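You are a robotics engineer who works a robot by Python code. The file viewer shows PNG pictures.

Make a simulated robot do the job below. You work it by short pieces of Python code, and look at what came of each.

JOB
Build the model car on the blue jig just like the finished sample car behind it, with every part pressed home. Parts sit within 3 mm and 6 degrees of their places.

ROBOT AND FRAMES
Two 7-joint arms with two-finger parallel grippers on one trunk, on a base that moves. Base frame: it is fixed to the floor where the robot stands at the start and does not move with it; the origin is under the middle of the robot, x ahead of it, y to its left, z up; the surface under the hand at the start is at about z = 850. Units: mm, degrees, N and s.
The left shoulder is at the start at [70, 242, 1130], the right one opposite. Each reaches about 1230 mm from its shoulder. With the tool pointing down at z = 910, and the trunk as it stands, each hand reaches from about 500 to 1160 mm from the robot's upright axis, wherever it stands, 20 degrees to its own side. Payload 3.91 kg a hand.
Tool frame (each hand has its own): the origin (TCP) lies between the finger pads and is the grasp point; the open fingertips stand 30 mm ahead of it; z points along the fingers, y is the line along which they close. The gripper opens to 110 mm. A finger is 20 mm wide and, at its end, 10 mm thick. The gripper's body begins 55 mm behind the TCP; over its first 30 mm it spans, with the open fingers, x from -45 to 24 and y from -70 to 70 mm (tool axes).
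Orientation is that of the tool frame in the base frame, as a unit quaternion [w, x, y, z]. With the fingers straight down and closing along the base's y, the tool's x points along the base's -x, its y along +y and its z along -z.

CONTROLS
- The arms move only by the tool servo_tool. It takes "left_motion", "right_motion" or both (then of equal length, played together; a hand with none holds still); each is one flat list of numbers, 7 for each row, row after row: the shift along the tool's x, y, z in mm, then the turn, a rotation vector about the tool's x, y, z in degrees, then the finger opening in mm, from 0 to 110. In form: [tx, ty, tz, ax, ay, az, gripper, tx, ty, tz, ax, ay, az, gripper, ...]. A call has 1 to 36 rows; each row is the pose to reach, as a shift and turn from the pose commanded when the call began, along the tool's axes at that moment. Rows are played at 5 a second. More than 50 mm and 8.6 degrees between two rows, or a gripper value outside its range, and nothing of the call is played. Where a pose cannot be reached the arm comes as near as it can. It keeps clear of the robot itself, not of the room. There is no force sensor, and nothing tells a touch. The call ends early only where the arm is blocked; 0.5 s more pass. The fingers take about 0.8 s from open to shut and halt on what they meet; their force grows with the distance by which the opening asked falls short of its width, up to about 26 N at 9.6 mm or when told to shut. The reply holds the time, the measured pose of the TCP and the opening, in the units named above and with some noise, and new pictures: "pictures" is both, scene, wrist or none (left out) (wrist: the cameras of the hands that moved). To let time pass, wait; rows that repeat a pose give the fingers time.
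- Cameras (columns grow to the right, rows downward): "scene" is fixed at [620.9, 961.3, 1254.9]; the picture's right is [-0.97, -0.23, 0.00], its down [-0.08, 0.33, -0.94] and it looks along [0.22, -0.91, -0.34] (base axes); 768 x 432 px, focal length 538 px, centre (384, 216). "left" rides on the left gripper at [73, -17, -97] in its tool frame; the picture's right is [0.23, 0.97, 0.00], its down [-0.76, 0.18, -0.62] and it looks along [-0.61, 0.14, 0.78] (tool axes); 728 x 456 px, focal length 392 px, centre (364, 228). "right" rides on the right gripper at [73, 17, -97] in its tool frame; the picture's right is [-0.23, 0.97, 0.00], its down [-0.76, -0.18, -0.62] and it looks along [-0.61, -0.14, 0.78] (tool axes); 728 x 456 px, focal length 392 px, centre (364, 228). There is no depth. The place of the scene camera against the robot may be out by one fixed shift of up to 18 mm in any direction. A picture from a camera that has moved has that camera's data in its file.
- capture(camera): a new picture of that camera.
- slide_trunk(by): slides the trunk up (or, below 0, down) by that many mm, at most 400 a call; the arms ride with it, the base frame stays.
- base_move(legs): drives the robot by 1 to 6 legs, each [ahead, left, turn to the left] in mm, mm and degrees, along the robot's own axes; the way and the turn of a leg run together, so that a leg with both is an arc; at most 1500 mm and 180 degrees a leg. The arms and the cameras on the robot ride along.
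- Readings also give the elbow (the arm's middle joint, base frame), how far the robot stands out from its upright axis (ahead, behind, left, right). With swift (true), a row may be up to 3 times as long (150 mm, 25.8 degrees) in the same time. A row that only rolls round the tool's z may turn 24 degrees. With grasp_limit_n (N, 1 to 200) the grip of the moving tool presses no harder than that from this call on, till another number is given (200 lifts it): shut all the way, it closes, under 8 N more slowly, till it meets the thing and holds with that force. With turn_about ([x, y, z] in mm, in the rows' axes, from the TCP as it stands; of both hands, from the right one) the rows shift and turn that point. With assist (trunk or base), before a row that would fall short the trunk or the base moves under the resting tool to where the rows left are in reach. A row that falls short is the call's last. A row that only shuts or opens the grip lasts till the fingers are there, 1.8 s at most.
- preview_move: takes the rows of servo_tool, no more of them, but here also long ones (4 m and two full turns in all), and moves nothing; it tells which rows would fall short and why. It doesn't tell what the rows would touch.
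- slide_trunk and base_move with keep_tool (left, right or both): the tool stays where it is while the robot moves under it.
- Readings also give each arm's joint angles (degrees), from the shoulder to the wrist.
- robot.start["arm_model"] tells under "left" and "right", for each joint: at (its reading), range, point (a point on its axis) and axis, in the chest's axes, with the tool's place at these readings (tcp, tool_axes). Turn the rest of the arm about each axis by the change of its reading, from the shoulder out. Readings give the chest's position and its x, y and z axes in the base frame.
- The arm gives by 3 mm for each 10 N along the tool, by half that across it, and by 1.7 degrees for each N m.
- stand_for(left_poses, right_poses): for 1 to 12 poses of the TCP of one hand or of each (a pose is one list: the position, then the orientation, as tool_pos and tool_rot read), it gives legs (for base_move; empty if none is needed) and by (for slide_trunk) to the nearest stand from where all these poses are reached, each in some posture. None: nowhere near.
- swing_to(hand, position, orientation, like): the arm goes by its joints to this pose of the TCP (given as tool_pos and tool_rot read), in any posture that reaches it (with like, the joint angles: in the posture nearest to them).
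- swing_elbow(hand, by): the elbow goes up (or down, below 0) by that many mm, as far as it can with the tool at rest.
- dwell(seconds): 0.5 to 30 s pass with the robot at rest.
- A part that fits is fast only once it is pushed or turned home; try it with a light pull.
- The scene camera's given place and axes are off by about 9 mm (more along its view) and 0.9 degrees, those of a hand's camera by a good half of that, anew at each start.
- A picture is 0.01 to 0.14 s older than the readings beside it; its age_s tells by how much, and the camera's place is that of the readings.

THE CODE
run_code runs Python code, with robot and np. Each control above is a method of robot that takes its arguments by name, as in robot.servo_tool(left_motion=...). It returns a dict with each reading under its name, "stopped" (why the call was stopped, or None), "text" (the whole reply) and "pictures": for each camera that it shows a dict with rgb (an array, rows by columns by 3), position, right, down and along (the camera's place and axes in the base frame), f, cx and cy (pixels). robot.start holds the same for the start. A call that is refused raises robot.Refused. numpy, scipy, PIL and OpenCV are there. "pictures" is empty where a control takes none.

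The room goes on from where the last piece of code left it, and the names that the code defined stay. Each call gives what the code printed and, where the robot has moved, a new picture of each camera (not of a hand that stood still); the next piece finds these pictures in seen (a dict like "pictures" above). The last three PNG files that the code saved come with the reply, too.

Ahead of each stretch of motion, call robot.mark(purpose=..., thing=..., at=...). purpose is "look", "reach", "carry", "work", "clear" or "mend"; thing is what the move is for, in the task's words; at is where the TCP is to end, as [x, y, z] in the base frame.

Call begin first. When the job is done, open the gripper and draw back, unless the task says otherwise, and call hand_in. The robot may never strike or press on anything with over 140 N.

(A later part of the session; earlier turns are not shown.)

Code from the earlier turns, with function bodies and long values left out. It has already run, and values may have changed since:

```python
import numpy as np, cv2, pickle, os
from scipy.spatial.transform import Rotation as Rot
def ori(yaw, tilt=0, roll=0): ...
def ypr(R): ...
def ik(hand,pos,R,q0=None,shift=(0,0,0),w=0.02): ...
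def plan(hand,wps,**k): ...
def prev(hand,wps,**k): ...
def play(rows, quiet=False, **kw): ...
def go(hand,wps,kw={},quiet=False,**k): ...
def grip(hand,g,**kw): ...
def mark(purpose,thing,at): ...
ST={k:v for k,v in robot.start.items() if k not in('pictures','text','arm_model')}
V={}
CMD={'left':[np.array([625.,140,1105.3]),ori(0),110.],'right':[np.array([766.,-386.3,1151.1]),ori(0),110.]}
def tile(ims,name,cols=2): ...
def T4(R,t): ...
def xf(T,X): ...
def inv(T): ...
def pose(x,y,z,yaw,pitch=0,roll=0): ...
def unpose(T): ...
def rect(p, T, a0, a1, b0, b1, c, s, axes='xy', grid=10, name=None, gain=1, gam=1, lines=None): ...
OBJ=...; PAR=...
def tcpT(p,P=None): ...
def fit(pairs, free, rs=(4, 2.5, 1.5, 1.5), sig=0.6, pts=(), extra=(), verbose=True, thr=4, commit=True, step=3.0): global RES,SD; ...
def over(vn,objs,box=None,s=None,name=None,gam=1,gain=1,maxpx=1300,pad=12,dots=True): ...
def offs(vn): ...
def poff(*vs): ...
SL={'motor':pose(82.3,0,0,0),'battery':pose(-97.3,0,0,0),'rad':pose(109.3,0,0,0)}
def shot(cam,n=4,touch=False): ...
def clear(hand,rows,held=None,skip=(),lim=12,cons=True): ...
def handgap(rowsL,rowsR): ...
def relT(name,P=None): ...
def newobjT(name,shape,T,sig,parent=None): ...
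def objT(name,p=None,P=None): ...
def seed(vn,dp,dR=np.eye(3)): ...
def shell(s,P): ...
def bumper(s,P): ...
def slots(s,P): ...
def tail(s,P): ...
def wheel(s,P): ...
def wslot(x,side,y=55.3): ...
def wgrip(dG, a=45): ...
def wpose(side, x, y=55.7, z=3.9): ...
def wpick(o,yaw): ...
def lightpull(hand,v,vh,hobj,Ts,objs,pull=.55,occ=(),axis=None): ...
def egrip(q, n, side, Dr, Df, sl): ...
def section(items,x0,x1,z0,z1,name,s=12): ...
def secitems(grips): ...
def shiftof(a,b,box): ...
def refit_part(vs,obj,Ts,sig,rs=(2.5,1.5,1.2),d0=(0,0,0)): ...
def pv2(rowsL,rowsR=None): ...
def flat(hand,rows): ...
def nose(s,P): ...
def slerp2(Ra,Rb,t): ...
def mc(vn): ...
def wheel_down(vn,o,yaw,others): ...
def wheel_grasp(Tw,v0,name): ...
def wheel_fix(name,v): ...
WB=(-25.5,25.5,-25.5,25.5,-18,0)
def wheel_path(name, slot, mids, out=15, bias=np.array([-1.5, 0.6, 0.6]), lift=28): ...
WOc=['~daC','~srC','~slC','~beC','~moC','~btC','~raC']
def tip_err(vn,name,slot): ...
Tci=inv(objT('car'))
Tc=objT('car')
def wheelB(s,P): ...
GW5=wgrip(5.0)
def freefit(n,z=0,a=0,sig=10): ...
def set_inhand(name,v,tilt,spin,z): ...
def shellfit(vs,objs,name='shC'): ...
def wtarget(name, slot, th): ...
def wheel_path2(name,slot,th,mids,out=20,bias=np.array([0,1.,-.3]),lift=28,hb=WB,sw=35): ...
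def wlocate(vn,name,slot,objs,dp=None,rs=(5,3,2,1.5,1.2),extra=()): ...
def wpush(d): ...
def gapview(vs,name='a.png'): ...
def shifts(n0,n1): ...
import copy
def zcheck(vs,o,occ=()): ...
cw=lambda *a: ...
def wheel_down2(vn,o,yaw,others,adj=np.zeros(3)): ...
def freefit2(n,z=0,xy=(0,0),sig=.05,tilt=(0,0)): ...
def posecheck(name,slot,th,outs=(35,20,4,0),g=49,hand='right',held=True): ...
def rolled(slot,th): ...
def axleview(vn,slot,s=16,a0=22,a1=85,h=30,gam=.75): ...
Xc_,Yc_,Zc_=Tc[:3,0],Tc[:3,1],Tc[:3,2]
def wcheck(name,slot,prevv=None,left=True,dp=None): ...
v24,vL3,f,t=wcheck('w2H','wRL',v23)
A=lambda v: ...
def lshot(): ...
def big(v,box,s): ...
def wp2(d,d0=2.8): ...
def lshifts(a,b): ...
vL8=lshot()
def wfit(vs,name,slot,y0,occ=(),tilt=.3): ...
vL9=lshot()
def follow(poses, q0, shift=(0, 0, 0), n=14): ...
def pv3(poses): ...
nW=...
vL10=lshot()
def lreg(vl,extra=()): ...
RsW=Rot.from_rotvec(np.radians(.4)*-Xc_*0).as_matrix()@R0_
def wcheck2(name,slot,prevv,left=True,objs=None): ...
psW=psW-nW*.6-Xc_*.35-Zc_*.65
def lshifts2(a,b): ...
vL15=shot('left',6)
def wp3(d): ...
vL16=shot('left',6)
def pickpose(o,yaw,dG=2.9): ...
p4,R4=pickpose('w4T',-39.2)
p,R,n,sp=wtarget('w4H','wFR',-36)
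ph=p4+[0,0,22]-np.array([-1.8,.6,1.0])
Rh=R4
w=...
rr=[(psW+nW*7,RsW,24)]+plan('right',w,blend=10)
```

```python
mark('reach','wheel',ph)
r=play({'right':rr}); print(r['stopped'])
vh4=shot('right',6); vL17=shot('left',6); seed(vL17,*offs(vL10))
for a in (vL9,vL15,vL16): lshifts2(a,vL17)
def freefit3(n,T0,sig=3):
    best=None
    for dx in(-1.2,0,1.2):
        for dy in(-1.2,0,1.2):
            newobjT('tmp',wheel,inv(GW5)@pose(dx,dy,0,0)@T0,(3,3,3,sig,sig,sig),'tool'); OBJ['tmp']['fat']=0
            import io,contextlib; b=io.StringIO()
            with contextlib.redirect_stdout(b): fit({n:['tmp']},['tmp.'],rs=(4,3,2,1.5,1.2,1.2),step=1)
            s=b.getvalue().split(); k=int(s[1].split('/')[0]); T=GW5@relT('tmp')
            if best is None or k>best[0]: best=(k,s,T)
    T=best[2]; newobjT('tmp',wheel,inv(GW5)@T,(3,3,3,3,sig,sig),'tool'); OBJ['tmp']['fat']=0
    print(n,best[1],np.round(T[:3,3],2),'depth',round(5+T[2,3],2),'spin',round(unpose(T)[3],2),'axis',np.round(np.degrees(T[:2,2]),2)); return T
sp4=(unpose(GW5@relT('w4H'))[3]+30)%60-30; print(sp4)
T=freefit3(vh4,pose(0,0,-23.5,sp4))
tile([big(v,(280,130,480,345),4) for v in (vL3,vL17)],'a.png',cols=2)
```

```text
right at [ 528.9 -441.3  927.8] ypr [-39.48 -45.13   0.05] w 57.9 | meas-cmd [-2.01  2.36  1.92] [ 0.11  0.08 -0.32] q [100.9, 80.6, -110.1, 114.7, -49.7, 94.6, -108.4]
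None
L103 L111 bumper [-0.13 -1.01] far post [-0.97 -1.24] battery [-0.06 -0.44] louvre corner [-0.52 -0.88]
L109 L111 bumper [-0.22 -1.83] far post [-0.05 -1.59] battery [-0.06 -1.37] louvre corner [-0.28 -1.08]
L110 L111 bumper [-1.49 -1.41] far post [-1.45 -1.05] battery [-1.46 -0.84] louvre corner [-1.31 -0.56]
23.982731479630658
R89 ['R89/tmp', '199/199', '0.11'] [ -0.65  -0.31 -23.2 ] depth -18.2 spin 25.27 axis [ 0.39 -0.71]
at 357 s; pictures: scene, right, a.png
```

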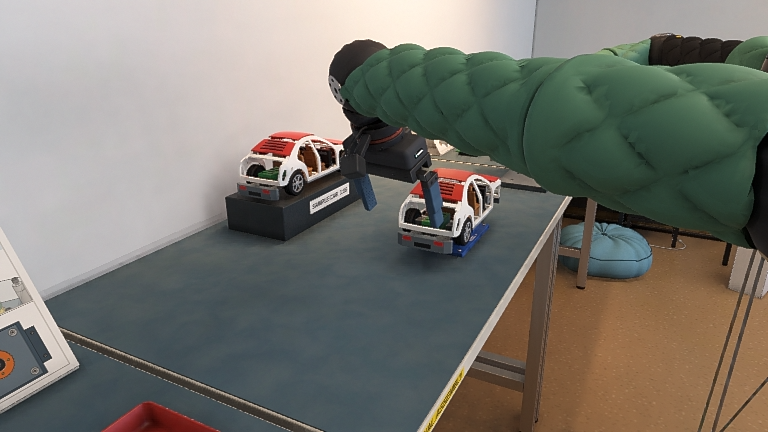

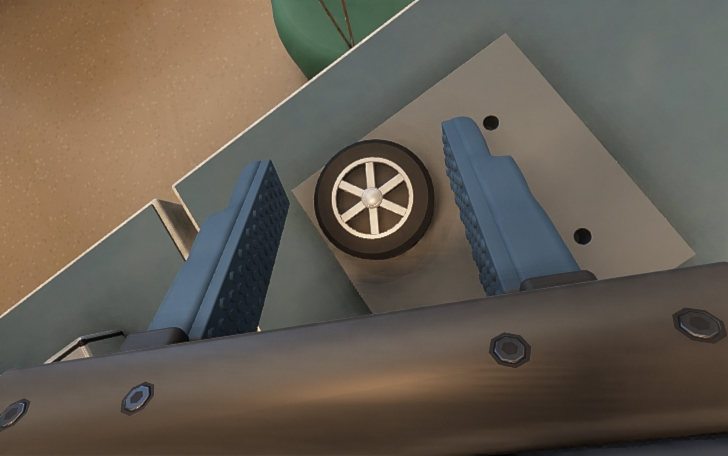

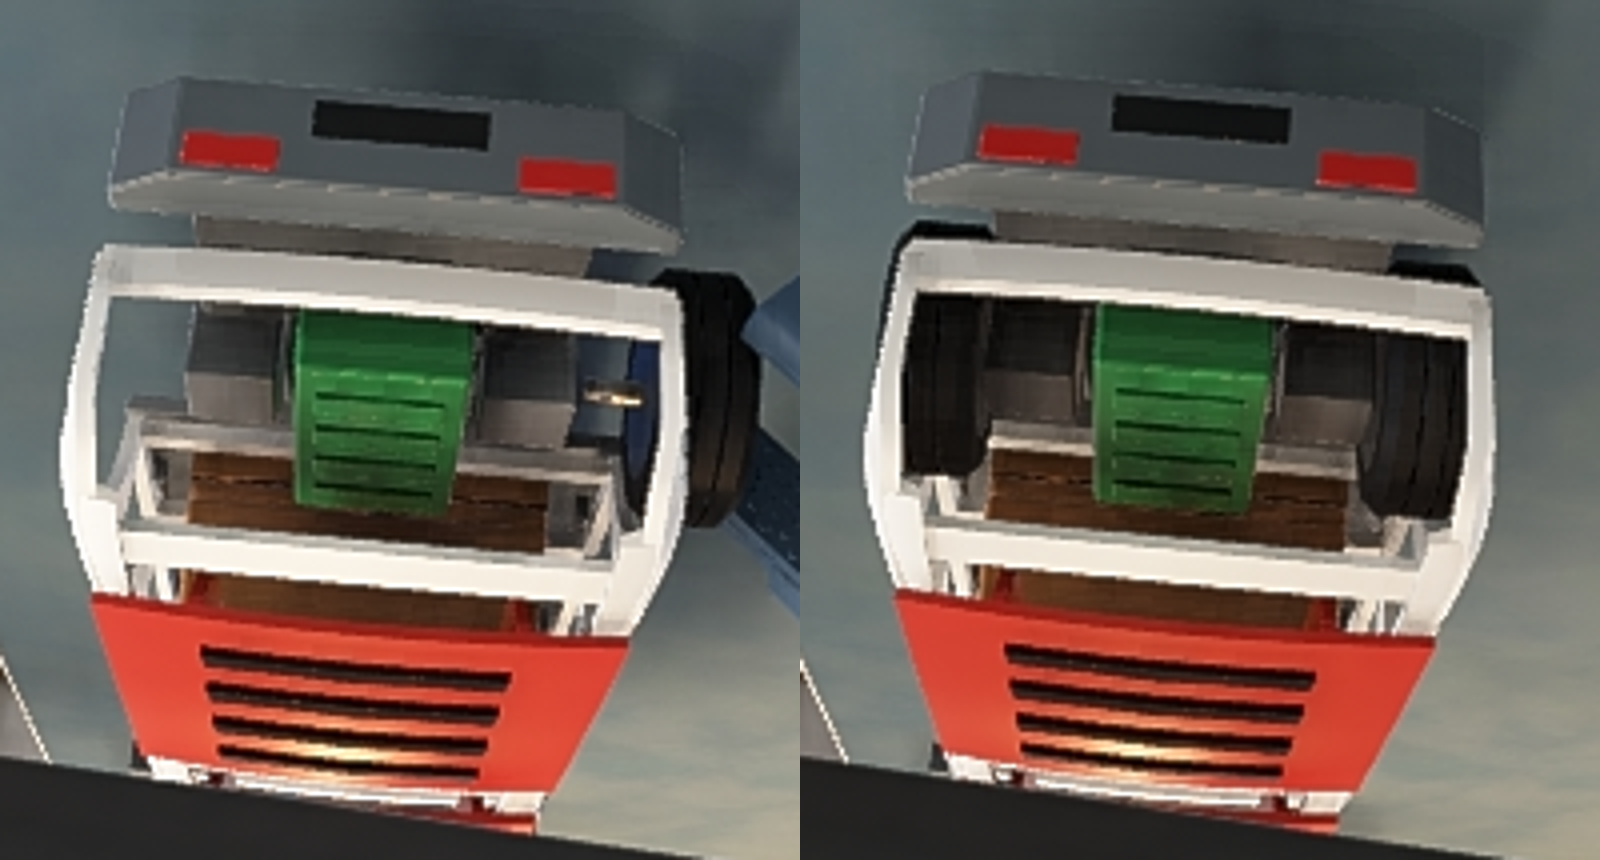

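```python
p0,R0_,g0=CMD['right']; Rg=(R0_@inv(GW5)[:3,:3]); p1=p0+Rg@np.array([-.35,-.3,0])-[0,0,22.7]
mark('reach','wheel',p1)
go('right',[(p1+[0,0,9],R0_,58,30),(p1,R0_,58,10)],blend=5)
v50=shot('right',6); T=freefit3(v50,pose(0,0,-.7,25))
```

```text
right at [ 529.9 -441.9  905.5] ypr [-39.56 -45.2   -0.14] w 57.9 | meas-cmd [-1.02  2.22  2.32] [ 0.05  0.21 -0.26] q [102.2, 80.0, -114.0, 114.3, -50.5, 92.7, -110.0]
R90 ['R90/tmp', '217/217', '0.13'] [-0.45 -0.32 -0.89] depth 4.11 spin 25.27 axis [ 0.76 -1.11]
at 357 s; pictures: scene, right
```

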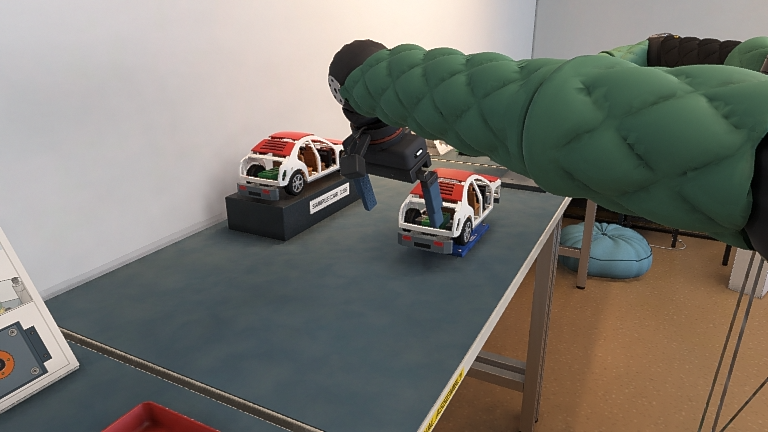

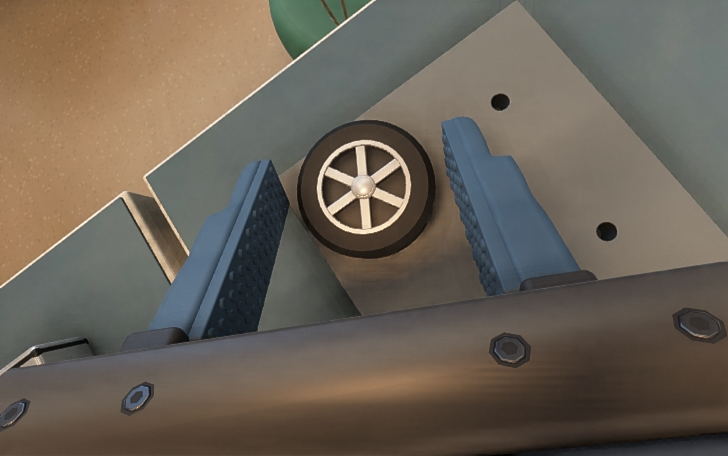

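```python
grip('right',0,grasp_limit_n=200)
v51=shot('right',6); T=freefit3(v51,pose(0,0,-.9,25))
set_inhand('w4H',v51,(0,0),25.0,T[2,3])
bN=np.array([-1.5,.4,-.2])
rows,pT,RT,nW=wheel_path2('w4H','wFR',-37,[((385,-62,78),.22),((200,-66,116),.8),((105,-122,80),1)],out=20,bias=bN,lift=35,sw=38)
q=np.array(ST['right_joint angles']); L=[]
for r in rows:
    q,e,_=ik('right',r[0],r[1],q); L.append((int(q[3]),int(q[5]),round(e)))
print(L)
dense=[]
for a,b in zip(rows,rows[1:]): dense+=[((a[0]*(1-t)+b[0]*t)+bN,slerp2(a[1],b[1],t),49) for t in (0,.33,.67)]
clear('right',dense[6:-6],('w4H',WB,49),lim=25,cons=False)
```

```text
right at [ 529.8 -441.8  905.1] ypr [-39.5  -45.23   0.  ] w 49.3 | meas-cmd [-1.12  2.32  1.92] [ 0.15  0.18 -0.3 ] q [102.1, 80.0, -113.9, 114.1, -50.2, 92.8, -110.1]
R91 ['R91/tmp', '211/211', '0.11'] [ 0.1  -0.33 -1.4 ] depth 3.6 spin 25.31 axis [ 0.36 -1.12]
R91/w4H 211/211 0.23
in hand [ 0.04 -0.22 -1.56] depth 3.44 tip [  0.04  -0.22 -31.16]
spoke error 2.0
(20, 'every row is in reach') [ 81.7 -80.5  15.8] [ 17.   34.5 -46.9]
clearance (37 rows): {('held', 'tray'): (15.8, 0), ('fingers', 'car'): (17.4, 36), ('held', 'car'): (2.8, 36)}
clearance (32 rows): {('held', 'tray'): (4.0, 0), ('held', 'car'): (9.6, 31)}
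hand gap 235.0
[453.0, -72.0, -11.0] [450.0, -72.0, 12.0] [429.0, -70.0, 25.0] [406.0, -69.0, 38.0] [384.0, -67.0, 49.0] [362.0, -64.0, 55.0] [340.0, -61.0, 60.0] [318.0, -59.0, 66.0] [296.0, -56.0, 71.0] [273.0, -53.0, 78.0] [251.0, -51.0, 85.0] [227.0, -49.0, 92.0] [201.0, -52.0, 94.0] [166.0, -70.0, 84.0] [130.0, -88.0, 74.0] [109.0, -96.0, 57.0] [101.0, -95.0, 34.0] [93.0, -94.0, 12.0] [90.0, -83.0, 5.0] [90.0, -76.0, 5.0] [(113, 94, 0), (114, 95, 0), (117, 95, 0), (120, 94, 0), (122, 94, 0), (125, 94, 0), (127, 94, 0), (129, 95, 0), (130, 96, 0), (132, 98, 0), (133, 99, 0), (134, 102, 0), (135, 104, 0), (136, 107, 0), (136, 111, 0), (135, 113, 0), (134, 113, 0), (132, 112, 0), (131, 112, 0), (131, 111, 0)]
clearance (45 rows): {('held', 'tray'): (24.6, 0), ('fingers', 'car'): (22.9, 34), ('held', 'car'): (13.1, 35)}
at 359 s; pictures: scene, right
```

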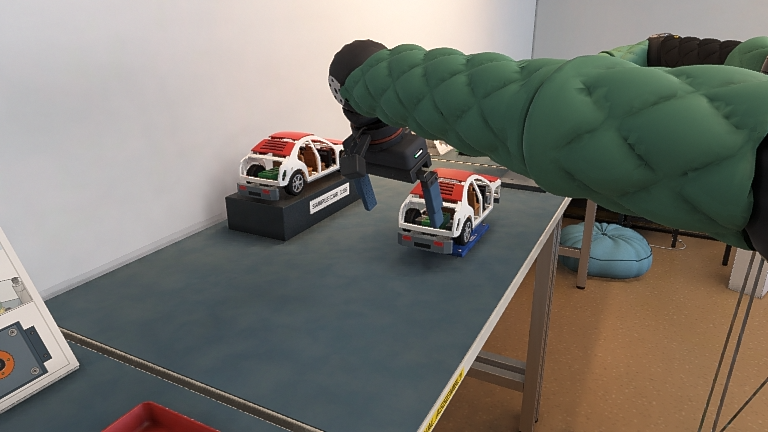

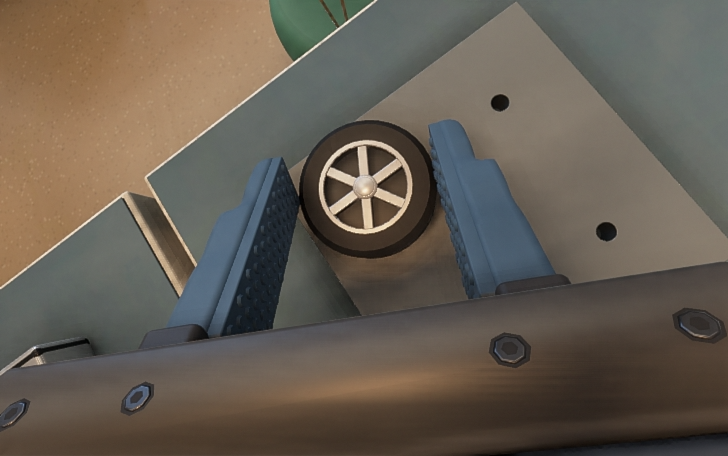

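```python
rows,pT,RT,nW=wheel_path2('w4H','wFR',-36,[((385,-62,78),.22),((200,-66,116),.8),((105,-122,80),1)],out=20,bias=bN,lift=35,sw=38)
p0,R0_,g0=CMD['right']
rows=[(p0+[0,0,3],R0_,0),(p0+[0,0,9],R0_,0),(p0+[0,0,18],R0_,0)]+rows[1:]
mark('carry','wheel',pT)
r=play({'right':rows}); print(r['stopped'])
v52=shot('right',6); T=freefit3(v52,pose(0,0,-1.4,25))
set_inhand('w4H',v52,(0,0),25.0,T[2,3])
newobjT('shY',OBJ['shC']['shape'],relT('shC')@pose(0,0.1,0,-.35),(.3,.5,.2,.4,.1,.1),'car')
WO3=['car','jig','fbC']
f,t=wlocate(v52,'w4H','wFR',WO3,rs=(6,4,3,2,1.5,1.2),extra=['~shY'])
over(v52,['car','jig','shY','fbC','w4H']+WOc,box=(0,0,728,380),s=2).save('a.png')
```

```text
spoke error 1.0
(20, 'every row is in reach') [ 81.9 -80.5  16. ] [ 16.4  35.  -45.9]
clearance (37 rows): {('held', 'tray'): (15.8, 0), ('fingers', 'car'): (17.4, 36), ('held', 'car'): (2.8, 36)}
clearance (32 rows): {('held', 'tray'): (4.0, 0), ('held', 'car'): (9.6, 31)}
hand gap 236.0
[453.0, -72.0, -11.0] [450.0, -72.0, 12.0] [429.0, -70.0, 25.0] [406.0, -69.0, 38.0] [384.0, -67.0, 49.0] [362.0, -64.0, 55.0] [340.0, -61.0, 60.0] [318.0, -59.0, 66.0] [296.0, -56.0, 71.0] [273.0, -53.0, 78.0] [250.0, -51.0, 84.0] [227.0, -49.0, 91.0] [200.0, -52.0, 94.0] [165.0, -70.0, 84.0] [130.0, -88.0, 73.0] [109.0, -96.0, 56.0] [100.0, -95.0, 34.0] [93.0, -94.0, 12.0] [90.0, -83.0, 5.0] [90.0, -76.0, 5.0] right at [581.5 -66.7 918.3] ypr [ 16.32  34.89 -45.9 ] w 49.3 | meas-cmd [-0.88  1.33  1.29] [-0.05  0.11 -0.14] q [115.5, 12.8, -127.5, 131.9, -111.0, 102.7, -64.8]
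None
R92 ['R92/tmp', '209/211', '0.15'] [-0.01 -0.17 -1.68] depth 3.32 spin 25.21 axis [-0.13 -0.64]
R92/w4H 210/211 0.20
in hand [ 0.   -0.15 -1.64] depth 3.36 tip [  0.    -0.15 -31.24]
R92/car 9/12 0.21 | R92/jig 93/93 0.13 | R92/fbC 21/23 0.11
R92 true-cmd [-1.43  0.92  0.25] [-0.03  0.17  0.08]
face-slot (car XYZ) [ -0.47 -20.     0.36] tip X,Z [-0.51  0.28]
at 364 s; pictures: scene, right, a.png
```

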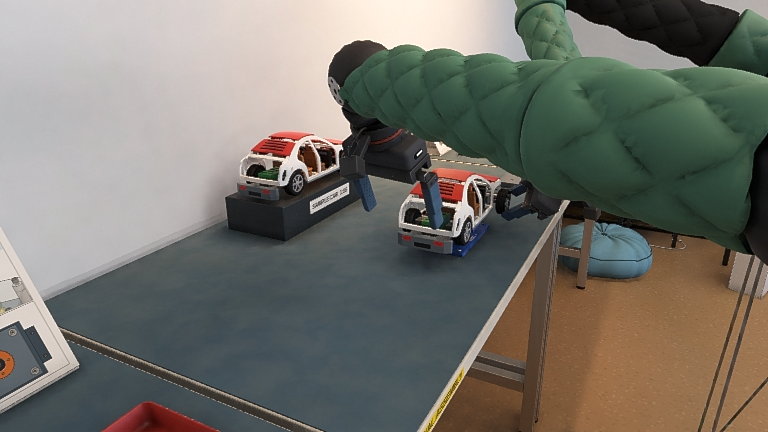

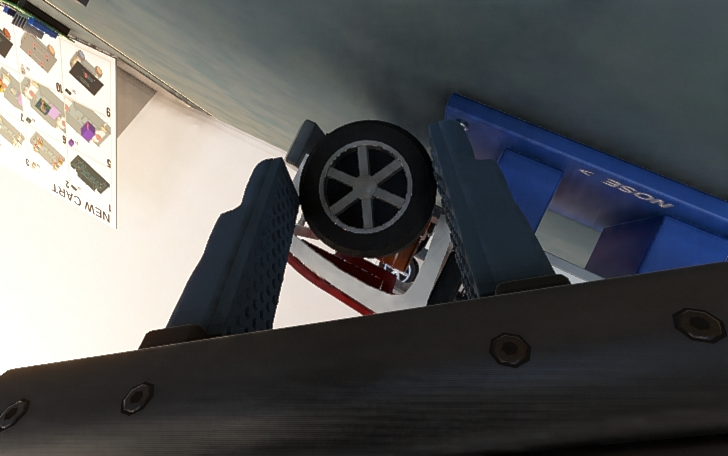

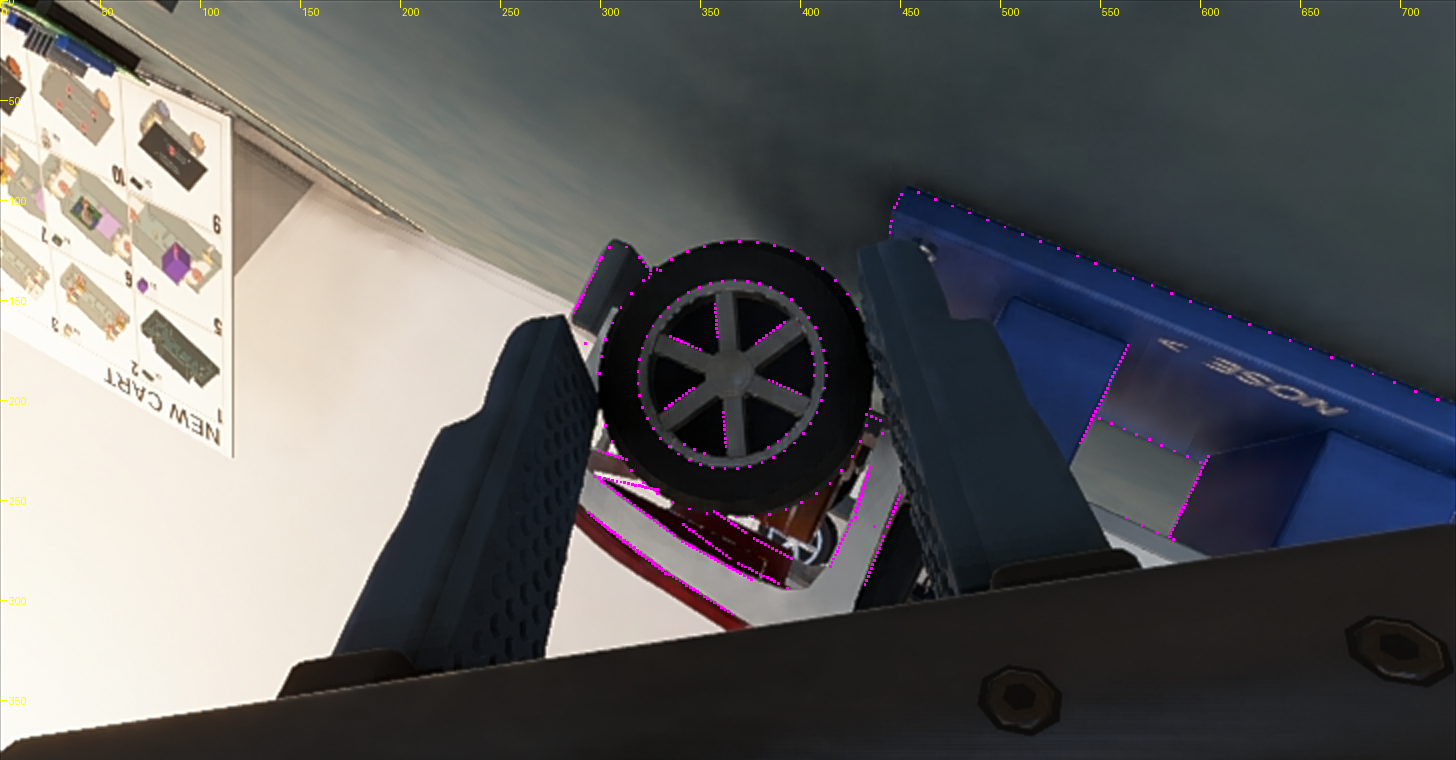

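```python
p0,R0_,g0=CMD['right']; RsW=R0_
psW=p0-nW*20.0+Xc_*.4-Zc_*.2
mark('carry','wheel',psW)
play({'right':[(psW+nW*d,RsW,0) for d in (17.5,15,13.2)]})
def wcheck3(prevv,touch=False,push=0):
    v=shot('right',6,touch=touch); T=freefit3(v,GW5@relT('w4H'))
    o=offs(prevv); f,t=wlocate(v,'w4H','wFR',WO3,dp=(o[0]+nW*push+Zc_*push/4,o[1]),rs=(4,3,2,1.5,1.2),extra=['~shY']); return v,f,t
v53,f,t=wcheck3(v52)
```

```text
right at [588.6 -66.9 917.8] ypr [ 16.41  34.87 -45.82] w 49.3 | meas-cmd [-0.28  3.17  0.97] [0.01 0.15 0.  ] q [115.5, 13.1, -127.9, 131.3, -111.5, 102.2, -65.5]
R93 ['R93/tmp', '210/211', '0.15'] [-0.02 -0.18 -1.66] depth 3.34 spin 25.24 axis [-0.02 -0.74]
R93/car 25/26 0.20 | R93/jig 102/103 0.18 | R93/fbC 22/22 0.19
R93 true-cmd [-0.53  1.25 -0.34] [-0.13  0.21  0.1 ]
face-slot (car XYZ) [ -0.6  -12.41  -0.43] tip X,Z [-0.66 -0.52]
at 365 s; pictures: scene, right
```

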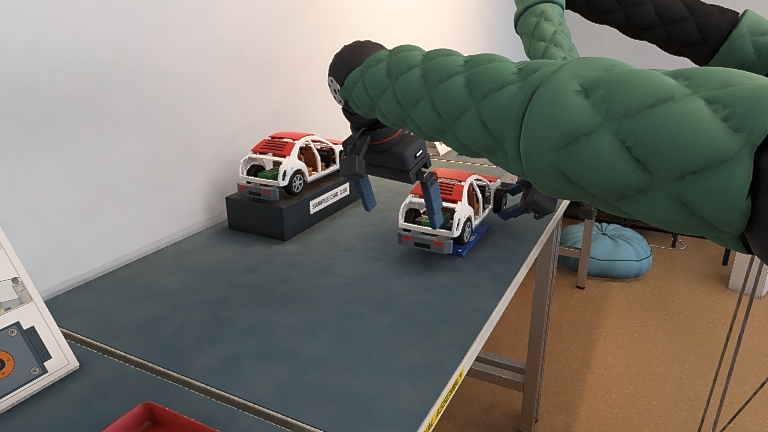

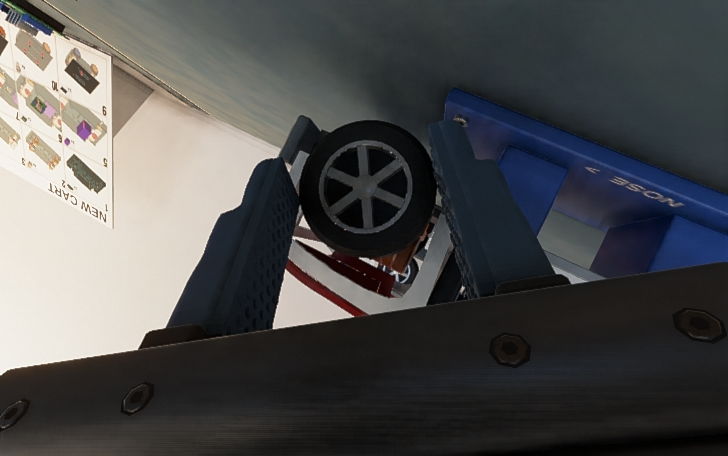

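```python
psW=psW+nW*.7+Xc_*.5+Zc_*.35
mark('work','wheel',psW)
play({'right':[(psW+nW*d,RsW,0) for d in (12.4,11.4,10.2)]})
v54,f,t=wcheck3(v53)
```

```text
right at [590.2 -68.5 916.9] ypr [ 16.32  34.89 -45.9 ] w 49.3 | meas-cmd [-0.79  2.62 -0.29] [-0.05  0.11 -0.14] q [115.6, 13.3, -128.0, 131.3, -111.6, 102.1, -65.7]
R94 ['R94/tmp', '210/211', '0.16'] [ 0.  -0.2 -1.6] depth 3.4 spin 25.22 axis [-0.08 -0.66]
R94/car 23/26 0.20 | R94/jig 105/109 0.22 | R94/fbC 24/24 0.26
R94 true-cmd [-1.17  1.17 -0.25] [-0.14  0.19  0.11]
face-slot (car XYZ) [  0.13 -10.7    0.03] tip X,Z [ 0.07 -0.04]
at 366 s; pictures: scene
```

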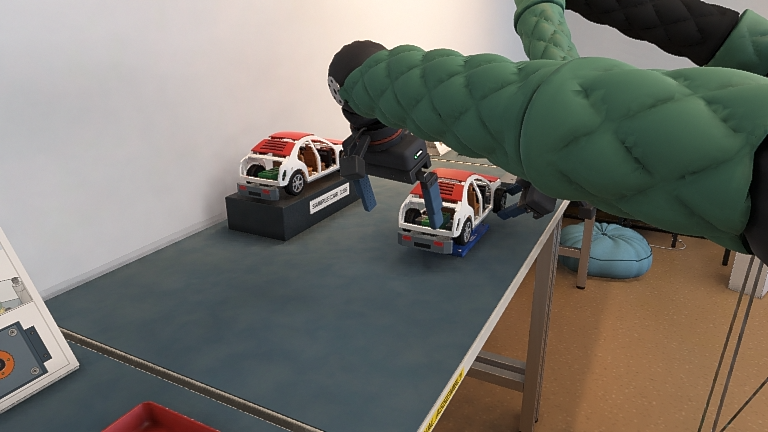

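```python
zl=RsW[:,2]-nW*(RsW[:,2]@nW); zl/=np.linalg.norm(zl); print(np.round(Tci[:3,:3]@zl,2))
def wp4(d): return psW+nW*d+zl*max(0,-d)/3
play({'right':[(wp4(d),RsW,0) for d in (8.5,6.3,4.2,2.2,0.6,-0.5)]})
v55,f,t=wcheck3(v54,touch=True)
vL18=shot('left',6); lshifts2(vL17,vL18)
```

```text
[ 0.59 -0.   -0.81]
right at [600.8 -71.4 917.7] ypr [ 16.3   34.76 -45.99] w 49.3 | meas-cmd [-0.54  2.41  0.62] [-0.16  0.21 -0.21] q [115.7, 13.7, -128.4, 130.4, -112.2, 101.6, -66.8]
R95 ['R95/tmp', '208/210', '0.16'] [-0.03 -0.16 -1.75] depth 3.25 spin 25.19 axis [-0.09 -0.91]
R95/car 31/33 0.18 | R95/jig 113/117 0.23 | R95/fbC 28/28 0.12
R95 true-cmd [-1.54  1.41 -0.22] [-0.23  0.2   0.13]
face-slot (car XYZ) [ 0.09 -0.41 -0.06] tip X,Z [ 0.03 -0.13]
L111 L112 bumper [0.52 1.91] far post [0.16 1.64] battery [0.3  1.26] louvre corner [0.3  1.17]
at 367 s; pictures: scene, right
```

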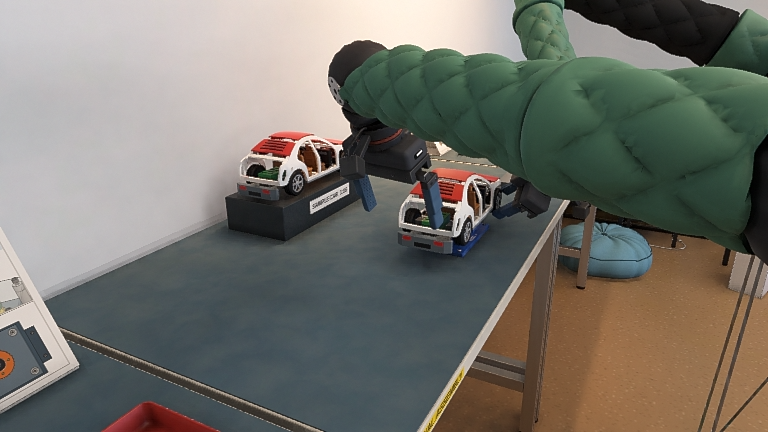

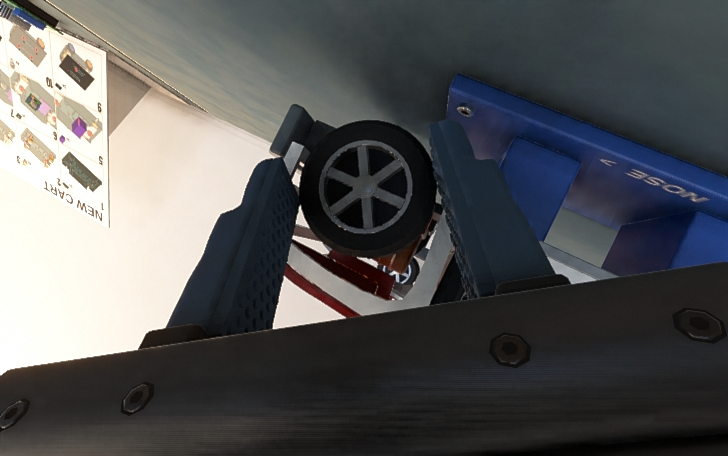

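```python
play({'right':[(wp4(d),RsW,0) for d in (-2.2,-3.8,-5.2)]})
v56,f,t=wcheck3(v55,touch=True,push=4.2)
print('car in picture moved (px): shell',shiftof(A(v55),A(v56),(330,262,440,305)),'bumper',shiftof(A(v55),A(v56),(265,100,322,140)),'jig',shiftof(A(v55),A(v56),(560,140,720,240)),'wheel',shiftof(A(v55),A(v56),(315,135,420,240)))
```

```text
right at [601.6 -71.2 918.4] ypr [ 16.24  34.67 -45.96] w 49.3 | meas-cmd [-4.08  4.65  2.58] [-0.16  0.31 -0.25] q [115.7, 13.8, -128.5, 130.2, -112.3, 101.4, -67.1]
R96 ['R96/tmp', '211/211', '0.15'] [-0.01 -0.19 -1.69] depth 3.31 spin 25.27 axis [ 0.14 -0.78]
R96/car 33/34 0.17 | R96/jig 117/118 0.23 | R96/fbC 28/29 0.15
R96 true-cmd [-4.78  2.97  1.32] [-0.16  0.4   0.1 ]
face-slot (car XYZ) [0.3  0.72 0.13] tip X,Z [ 0.24 -0.05]
car in picture moved (px): shell [0.33 0.09] bumper [-0.26 -1.12] jig [ 2.49 -0.87] wheel [ 0.03 -0.01]
at 368 s; pictures: scene
```

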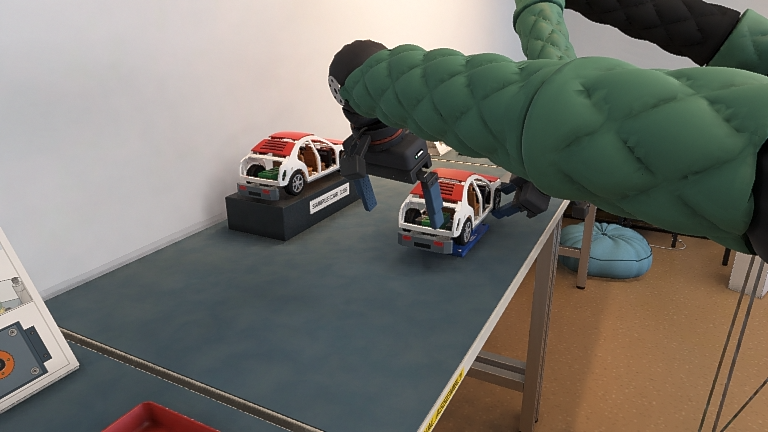

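```python
play({'right':[(wp4(-7),RsW,0)]})
v57,f,t=wcheck3(v56,touch=True,push=1.8)
def relsh(a,b): print(a,b,'jig',shiftof(A(a),A(b),(560,140,720,240)),'bumper',shiftof(A(a),A(b),(265,100,300,140)),'wheel',shiftof(A(a),A(b),(315,135,420,240)))
relsh(v56,v57)
play({'right':[(wp4(d),RsW,0) for d in (-3.5,-1.0)]+[(psW+nW*.8-zl*.5,RsW,0)]})
v58,f,t=wcheck3(v55,touch=True,push=-2.0); relsh(v56,v58); relsh(v55,v58)
```

```text
right at [601.6 -71.3 918.4] ypr [ 16.3   34.76 -45.99] w 49.3 | meas-cmd [-5.74  5.33  3.06] [-0.16  0.21 -0.21] q [115.7, 13.9, -128.5, 130.2, -112.3, 101.2, -67.3]
R97 ['R97/tmp', '209/211', '0.14'] [-0.02 -0.18 -1.68] depth 3.32 spin 25.23 axis [-0.06 -0.65]
R97/car 33/33 0.14 | R97/jig 115/118 0.25 | R97/fbC 28/29 0.13
R97 true-cmd [-6.46  3.79  1.75] [-0.17  0.35  0.05]
face-slot (car XYZ) [0.28 0.69 0.1 ] tip X,Z [ 0.25 -0.06]
R96 R97 jig [0.05 0.1 ] bumper [0.02 0.28] wheel [-0.05  0.02]
right at [601.5 -71.3 918.4] ypr [ 16.27  34.79 -45.87] w 49.3 | meas-cmd [1.32 1.82 0.79] [-0.06  0.21 -0.18] q [115.8, 13.8, -128.3, 130.4, -112.2, 101.5, -67.0]
R98 ['R98/tmp', '210/211', '0.14'] [-0.02 -0.19 -1.65] depth 3.35 spin 25.28 axis [ 0.13 -0.66]
R98/car 34/34 0.11 | R98/jig 115/117 0.22 | R98/fbC 29/30 0.10
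R98 true-cmd [ 0.64  0.19 -0.55] [-0.15  0.28  0.18]
face-slot (car XYZ) [0.32 0.68 0.1 ] tip X,Z [ 0.23 -0.02]
R96 R98 jig [-0.34 -0.11] bumper [-0.18  0.12] wheel [-0.03  0.03]
R95 R98 jig [ 2.13 -1.  ] bumper [-0.57 -1.04] wheel [-0.    0.03]
at 369 s; pictures: scene
```

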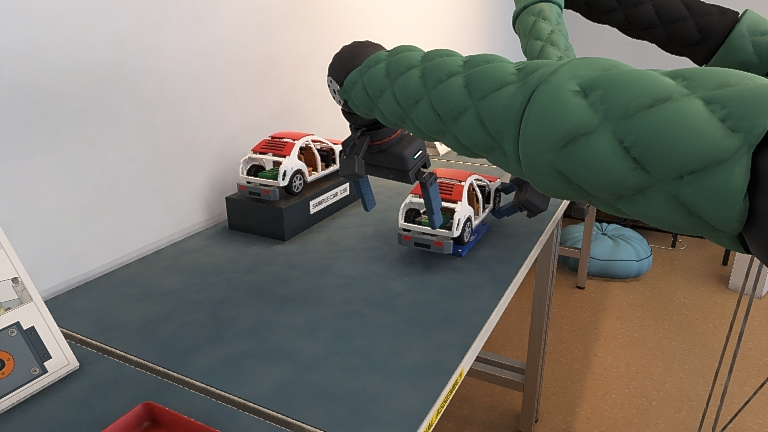

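```python
print({k:round(float(v),2) for k,v in PAR.items() if k.split('.')[0] in('hd','lv','hdS','lvS','hdC','lvC','shS','shC')})
print([ (n,np.round(xf(Tci,np.array(V[n]['position']))).tolist()) for n in V if n[0] in 'LR' and n[1:].isdigit() and xf(Tci,np.array(V[n]['position']))[1]>120][:60])
```

```text
{'shS.x': -1.69, 'shS.y': 0.0, 'shS.z': 0.0, 'shS.a': 0.0, 'shS.b': 0.0, 'shS.c': 0.0, 'hd.L': 48.94, 'hd.t': 2.37, 'hd.c0': 1.68, 'hd.c1': 1.52, 'hd.bf': -0.01, 'hd.br': -0.23, 'hd.w0': 52.09, 'hd.z0': 15.79, 'hd.w1': 52.6, 'hd.z1': 14.58, 'hd.w2': 52.16, 'hd.z2': 14.12, 'hd.w3': 51.1, 'hd.z3': 12.78, 'hd.w4': 49.79, 'hd.z4': 9.14, 'hd.ry': 43.0, 'hd.rt': 3.0, 'hd.r0': -20.0, 'hd.r1': 20.0, 'lv.L': 33.45, 'lv.t': 2.4, 'lv.c0': 1.85, 'lv.c1': 1.79, 'lv.bf': -0.13, 'lv.br': 0.01, 'lv.w0': 47.9, 'lv.z0': 12.15, 'lv.w1': 43.14, 'lv.z1': 21.41, 'lv.w2': 38.98, 'lv.z2': 28.97, 'lv.ry': 29.5, 'lv.rt': 3.0, 'lv.r0': -12.0, 'lv.r1': 12.0, 'hdS.x': 92.32, 'hdS.y': -0.02, 'hdS.z': 34.85, 'hdS.a': -0.0, 'hdS.b': -0.0, 'hdS.c': -0.02, 'lvS.x': -86.26, 'lvS.y': 0.0, 'lvS.z': 50.86, 'lvS.a': 0.0, 'lvS.b': -0.0, 'lvS.c': 0.0, 'shC.x': -1.03, 'shC.y': -0.0, 'shC.z': -0.28, 'shC.a': 0.01, 'shC.b': -0.1, 'shC.c': 0.0, 'hdC.x': 92.11, 'hdC.y': 0.0, 'hdC.z': 34.99, 'hdC.a': 0.0, 'hdC.b': 0.0, 'hdC.c': 0.0, 'lvC.x': -85.24, 'lvC.y': -0.0, 'lvC.z': 50.07, 'lvC.a': 0.0, 'lvC.b': -0.0, 'lvC.c': -0.0}
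[('R1', [211.0, 195.0, 248.0]), ('R2', [5.0, 131.0, 192.0]), ('R3', [58.0, 288.0, 283.0]), ('R4', [300.0, 298.0, 180.0]), ('L8', [-63.0, 214.0, 134.0]), ('L9', [-60.0, 215.0, 83.0]), ('L10', [-60.0, 213.0, 84.0]), ('R5', [304.0, 330.0, 79.0]), ('R6', [305.0, 330.0, 78.0]), ('R10', [15.0, 155.0, 111.0]), ('R11', [18.0, 169.0, 66.0]), ('R12', [18.0, 169.0, 66.0]), ('L20', [-418.0, 236.0, 178.0]), ('R16', [-26.0, 139.0, 203.0]), ('R17', [-280.0, 339.0, 132.0]), ('R18', [-277.0, 338.0, 85.0]), ('R19', [-278.0, 339.0, 85.0]), ('L21', [-383.0, 237.0, 108.0]), ('L22', [-384.0, 236.0, 79.0]), ('L23', [-385.0, 238.0, 80.0]), ('R24', [-190.0, 265.0, 190.0]), ('R25', [-197.0, 236.0, 137.0]), ('R26', [-198.0, 236.0, 137.0]), ('R32', [141.0, 127.0, 250.0]), ('L33', [-287.0, 292.0, 134.0]), ('L34', [-288.0, 293.0, 92.0]), ('L35', [-287.0, 293.0, 92.0]), ('L46', [-298.0, 321.0, 142.0]), ('L47', [-291.0, 324.0, 93.0]), ('L48', [-291.0, 324.0, 92.0]), ('L52', [-369.0, 375.0, 137.0]), ('L53', [-372.0, 368.0, 87.0]), ('L54', [-373.0, 368.0, 88.0]), ('L59', [-429.0, 172.0, 130.0]), ('R33', [182.0, 151.0, 135.0]), ('R34', [183.0, 151.0, 136.0]), ('R40', [31.0, 142.0, 73.0]), ('R41', [31.0, 142.0, 73.0]), ('L60', [-434.0, 172.0, 86.0]), ('L61', [-434.0, 171.0, 85.0]), ('L62', [-434.0, 171.0, 84.0]), ('L67', [-454.0, 251.0, 100.0]), ('L68', [-438.0, 250.0, 69.0]), ('L69', [-437.0, 250.0, 69.0]), ('L77', [-30.0, 236.0, 116.0]), ('L78', [-30.0, 235.0, 84.0]), ('L79', [-30.0, 235.0, 83.0]), ('L83', [162.0, 330.0, 120.0]), ('L84', [163.0, 331.0, 75.0]), ('L85', [163.0, 331.0, 76.0]), ('R50', [106.0, 211.0, 34.0]), ('R51', [108.0, 198.0, 36.0]), ('R52', [109.0, 195.0, 36.0]), ('R53', [111.0, 205.0, 36.0]), ('R54', [102.0, 197.0, 13.0]), ('R55', [102.0, 196.0, 13.0]), ('R58', [269.0, 210.0, 4.0]), ('R59',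 [266.0, 207.0, 9.0]), ('R60', [128.0, 211.0, 5.0]), ('R61', [125.0, 200.0, 5.0])]
at 369 s; pictures: none, as the robot has not moved
```

```python
Ts_=objT('sam'); Tsi=inv(Ts_)
def vis(n,P):
    v=V[n]; d=P-np.array(v['position']); z=d@np.array(v['along'])
    if z<=0: return None
    u=v['cx']+v['f']*(d@np.array(v['right']))/z; w=v['cy']+v['f']*(d@np.array(v['down']))/z
    return (round(u),round(w),round(np.linalg.norm(d)),round(np.degrees(np.arcsin(-d[2]/np.linalg.norm(d))))) if 0<u<728 and 0<w<300 else None
for nm,P in (('hood',[92,-52,47]),('louv',[-86,-43,70])):
    print(nm,[(n,vis(n,xf(Ts_,np.array(P,float))),np.round(xf(Tsi,np.array(V[n]['position']))).astype(int).tolist()) for n in V if 'position' in V[n] and vis(n,xf(Ts_,np.array(P,float))) and vis(n,xf(Ts_,np.array(P,float)))[2]<330 and vis(n,xf(Ts_,np.array(P,float)))[3]<25])
Tside=Tc@T4(np.array([[1,0,0],[0,0,-1],[0,1,0.]]),[0,0,0])
ims=[rect(V[n],Tside,55,130,20,60,-y,10,grid=5,gam=.7) for n,y in (('R53',52),('R66',52),(v58,-52),(v52,-52))]
tile(ims,'a.png',cols=2)
```

```text
hood []
louv [('R2', (540, 182, 214, 23), [3, -219, 153])]
at 369 s; pictures: a.png
```

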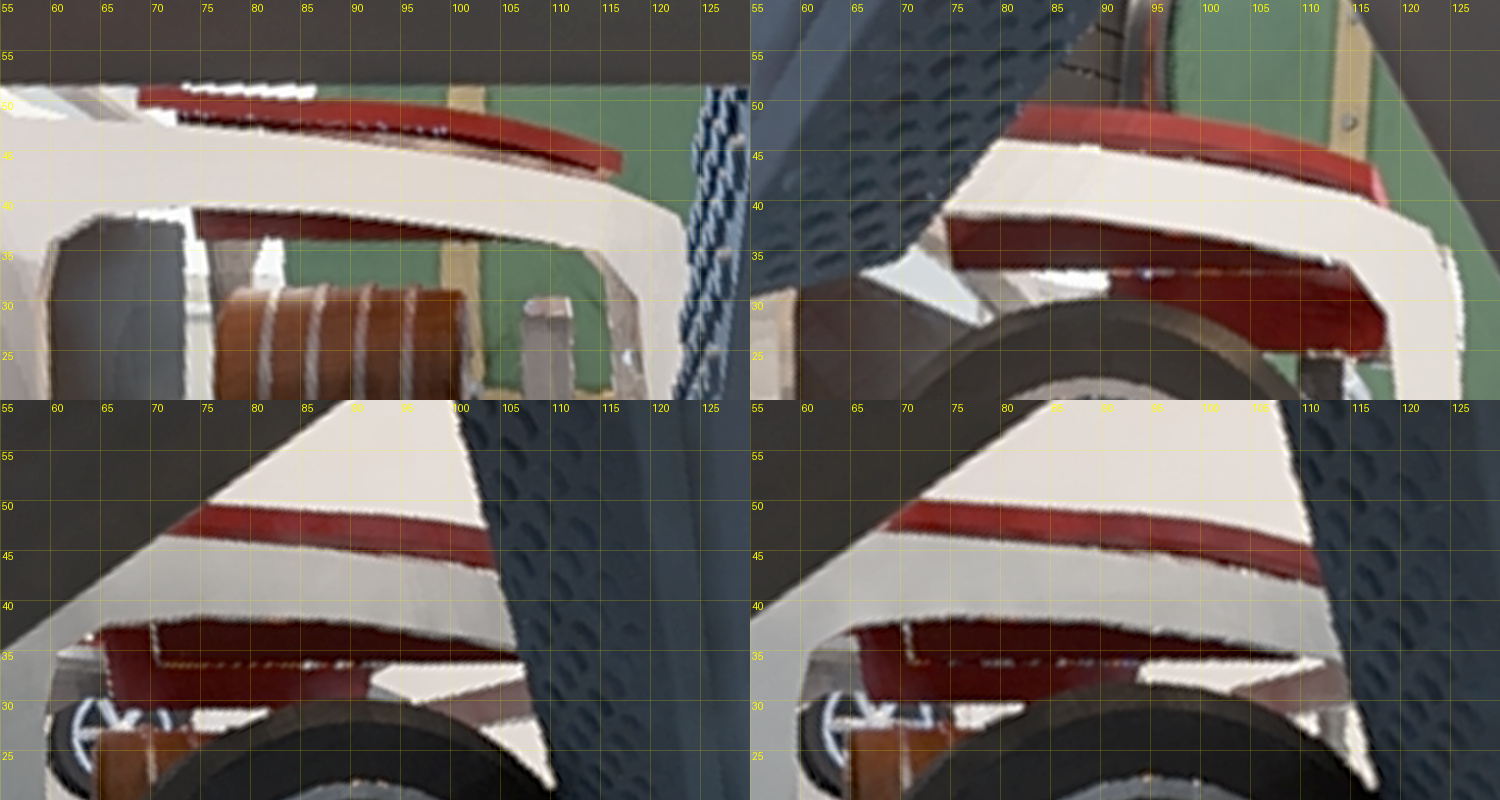

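```python
Rv=ori(ypr(Tc[:3,:3])[0]*0-14,0); print(np.round(Tci[:3,:3]@Rv,2))
pH=cw(98,0,80.7); bH=np.array([-1.2,.6,0])
w=[(psW+nW*20,RsW,52,45),(cw(88,-98,70)-bH,slerp2(RsW,Rv,.35),36),(cw(96,-40,108)-bH,slerp2(RsW,Rv,.9),8),(pH+Zc_*20-bH,Rv,0),(pH+Zc_*9-bH,Rv,0,30)]
keep=copy.deepcopy(CMD['right']); CMD['right']=[psW+nW*3,RsW,52]
rr=plan('right',w,blend=10); CMD['right']=keep
rr=[(psW+nW*3,RsW,52)]+rr
print(len(rr),robot.preview_move(right_motion=flat('right',rr))['text'][:300])
clear('right',rr[1:],lim=20,cons=False); clear('right',rr[3:-2],lim=20,cons=False)
print([(np.round(xf(Tci,r[0])).tolist(),round(r[2])) for r in rr]); print(min(handgap([tuple(CMD['left'])]*len(rr),rr)))
q=np.array(ST['right_joint angles']); L=[]
for r in rr+[(cw(-25,0,118),Rv,0)]:
    q,e,_=ik('right',r[0],r[1],q); L.append((np.round(q).astype(int).tolist(),round(e)))
print(L[-2:])
```

```text
[[ 0. -1. -0.]
 [-1. -0. -0.]
 [ 0.  0. -1.]]
11 every row is in reach
clearance (10 rows): {('fingers', 'car'): (6.9, 4)}
clearance (6 rows): {('fingers', 'car'): (6.9, 2)}
[([83.0, -83.0, 16.0], 52), ([83.0, -97.0, 18.0], 52), ([85.0, -99.0, 37.0], 46), ([87.0, -97.0, 56.0], 40), ([89.0, -93.0, 72.0], 34), ([91.0, -80.0, 81.0], 28), ([92.0, -66.0, 90.0], 21), ([94.0, -53.0, 99.0], 15), ([96.0, -36.0, 107.0], 9), ([98.0, -3.0, 101.0], 1), ([98.0, 1.0, 90.0], 0)]
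231.0
[([110, 41, -108, 117, -79, 79, -94], 0), ([110, 27, -105, 107, -75, 79, -90], 0)]
at 369 s; pictures: scene
```

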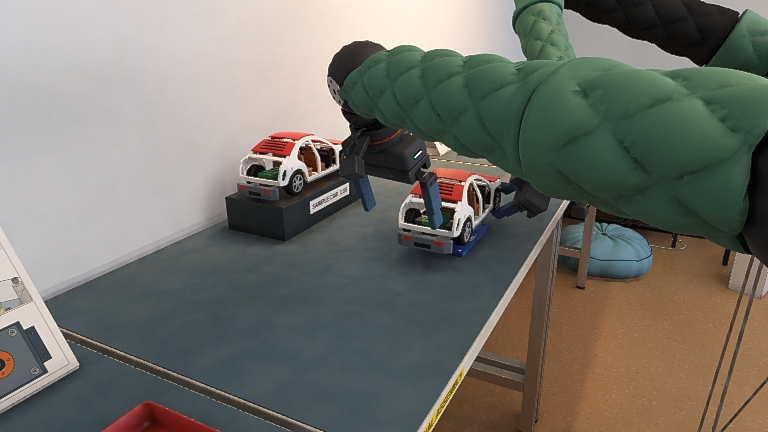

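```python
w=[(psW+nW*21,RsW,52,45),(cw(88,-104,78)-bH,slerp2(RsW,Rv,.35),36),(cw(96,-50,116)-bH,slerp2(RsW,Rv,.9),8),(pH+Zc_*22-bH,Rv,0),(pH+Zc_*8-bH,Rv,0,30)]
mark('clear','wheel',psW+nW*21)
play({'right':[(wp4(-1.2),RsW,0),(wp4(-1.0),RsW,52)]},quiet=True)
play({'right':[(psW+nW*3,RsW,52),(psW+nW*12,RsW,52)]})
v59=shot('right',6); seed(v59,*offs(v53)); fit({v59:['car','jig','fbC','~shY']+WOc},['v_'+v59+'.'],rs=(3,2,1.5,1.2),step=2); poff(v59)
newobjT('w4C',wheel,SL['wFR'],(1,1,3,3,3,3),'car'); OBJ['w4C']['fat']=0
fit({v59:['w4C']},['w4C.'],rs=(4,3,2,1.5,1.2),step=1); print(np.round(relT('w4C')[:3,3],2),np.round(unpose(inv(SL['wFR'])@relT('w4C'))[3:],1))
rr=plan('right',w,blend=10); print(len(rr),robot.preview_move(right_motion=flat('right',rr))['text'][:100]); c=clear('right',rr[1:-1],lim=20,cons=False)
```

```text
right at [587.7 -67.3 918.5] ypr [ 16.42  34.72 -46.02] w 52.7 | meas-cmd [-1.54  3.38  1.32] [-0.2   0.25 -0.11] q [115.6, 13.2, -127.8, 131.4, -111.5, 102.3, -65.6]
R99/car 61/138 0.46 | R99/jig 93/93 0.21 | R99/fbC 26/36 0.11
R99 true-cmd [-1.52  1.57  0.1 ] [-0.19  0.23  0.09]
R99/w4C 203/205 0.10
[ 90.31 -55.33   4.85] [1.4 0.6 0.5]
10 every row is in reach
clearance (8 rows): {('fingers', 'car'): (16.1, 3)}
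at 371 s; pictures: scene, right
```

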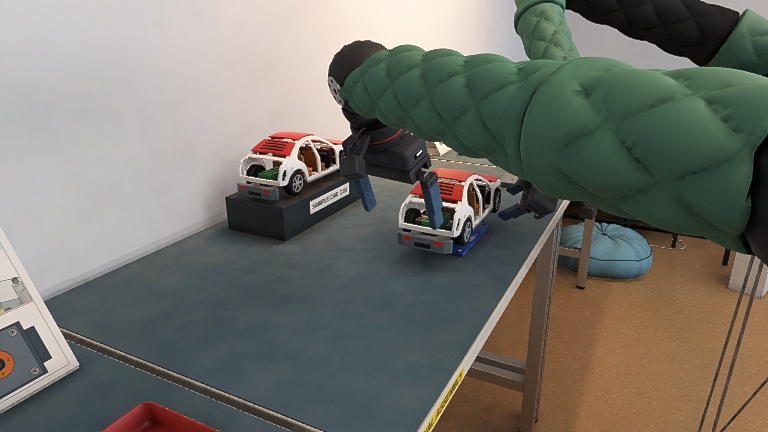

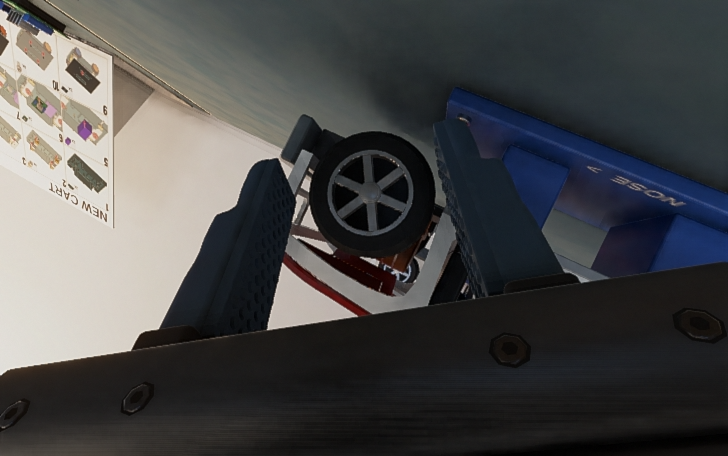

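```python
mark('reach','bonnet',pH)
play({'right':rr})
v60=shot('right',6); seed(v60,mc(v60)[0]+[0,-1,-.6],Rot.from_rotvec(mc(v60)[1],degrees=True).as_matrix())
newobjT('wFL',wheel,SL['wFL']@pose(0,0,0,-2),(1,1,1,1,1,1),'car'); OBJ['wFL']['fat']=0
fit({v60:['shY','hdC','fbC','w4C','jig','~car','~daC','~rfC']},['v_'+v60+'.'],rs=(5,3,2,1.5,1.2),step=2); poff(v60)
print(np.round(xf(Tci,tcpT(V[v60])[:3,3]),2))
over(v60,['shY','hdC','fbC','w4C','jig','~car'],box=(100,0,728,330),s=2.3).save('a.png')
```

```text
right at [ 675.3 -106.8  990.8] ypr [-14.36  -0.18  -0.37] w 0.0 | meas-cmd [-0.23  1.42  1.02] [-0.31  0.27 -0.36] q [109.7, 40.4, -108.2, 116.9, -79.2, 78.9, -92.7]
R100/shY 741/882 0.25 | R100/hdC 65/233 0.52 | R100/fbC 40/44 0.17 | R100/jig 1/1 0.44
R100 true-cmd [-1.13  1.8  -0.14] [-0.39 -0.01 -0.17]
[96.82 -0.23 88.56]
at 373 s; pictures: scene, right, a.png
```

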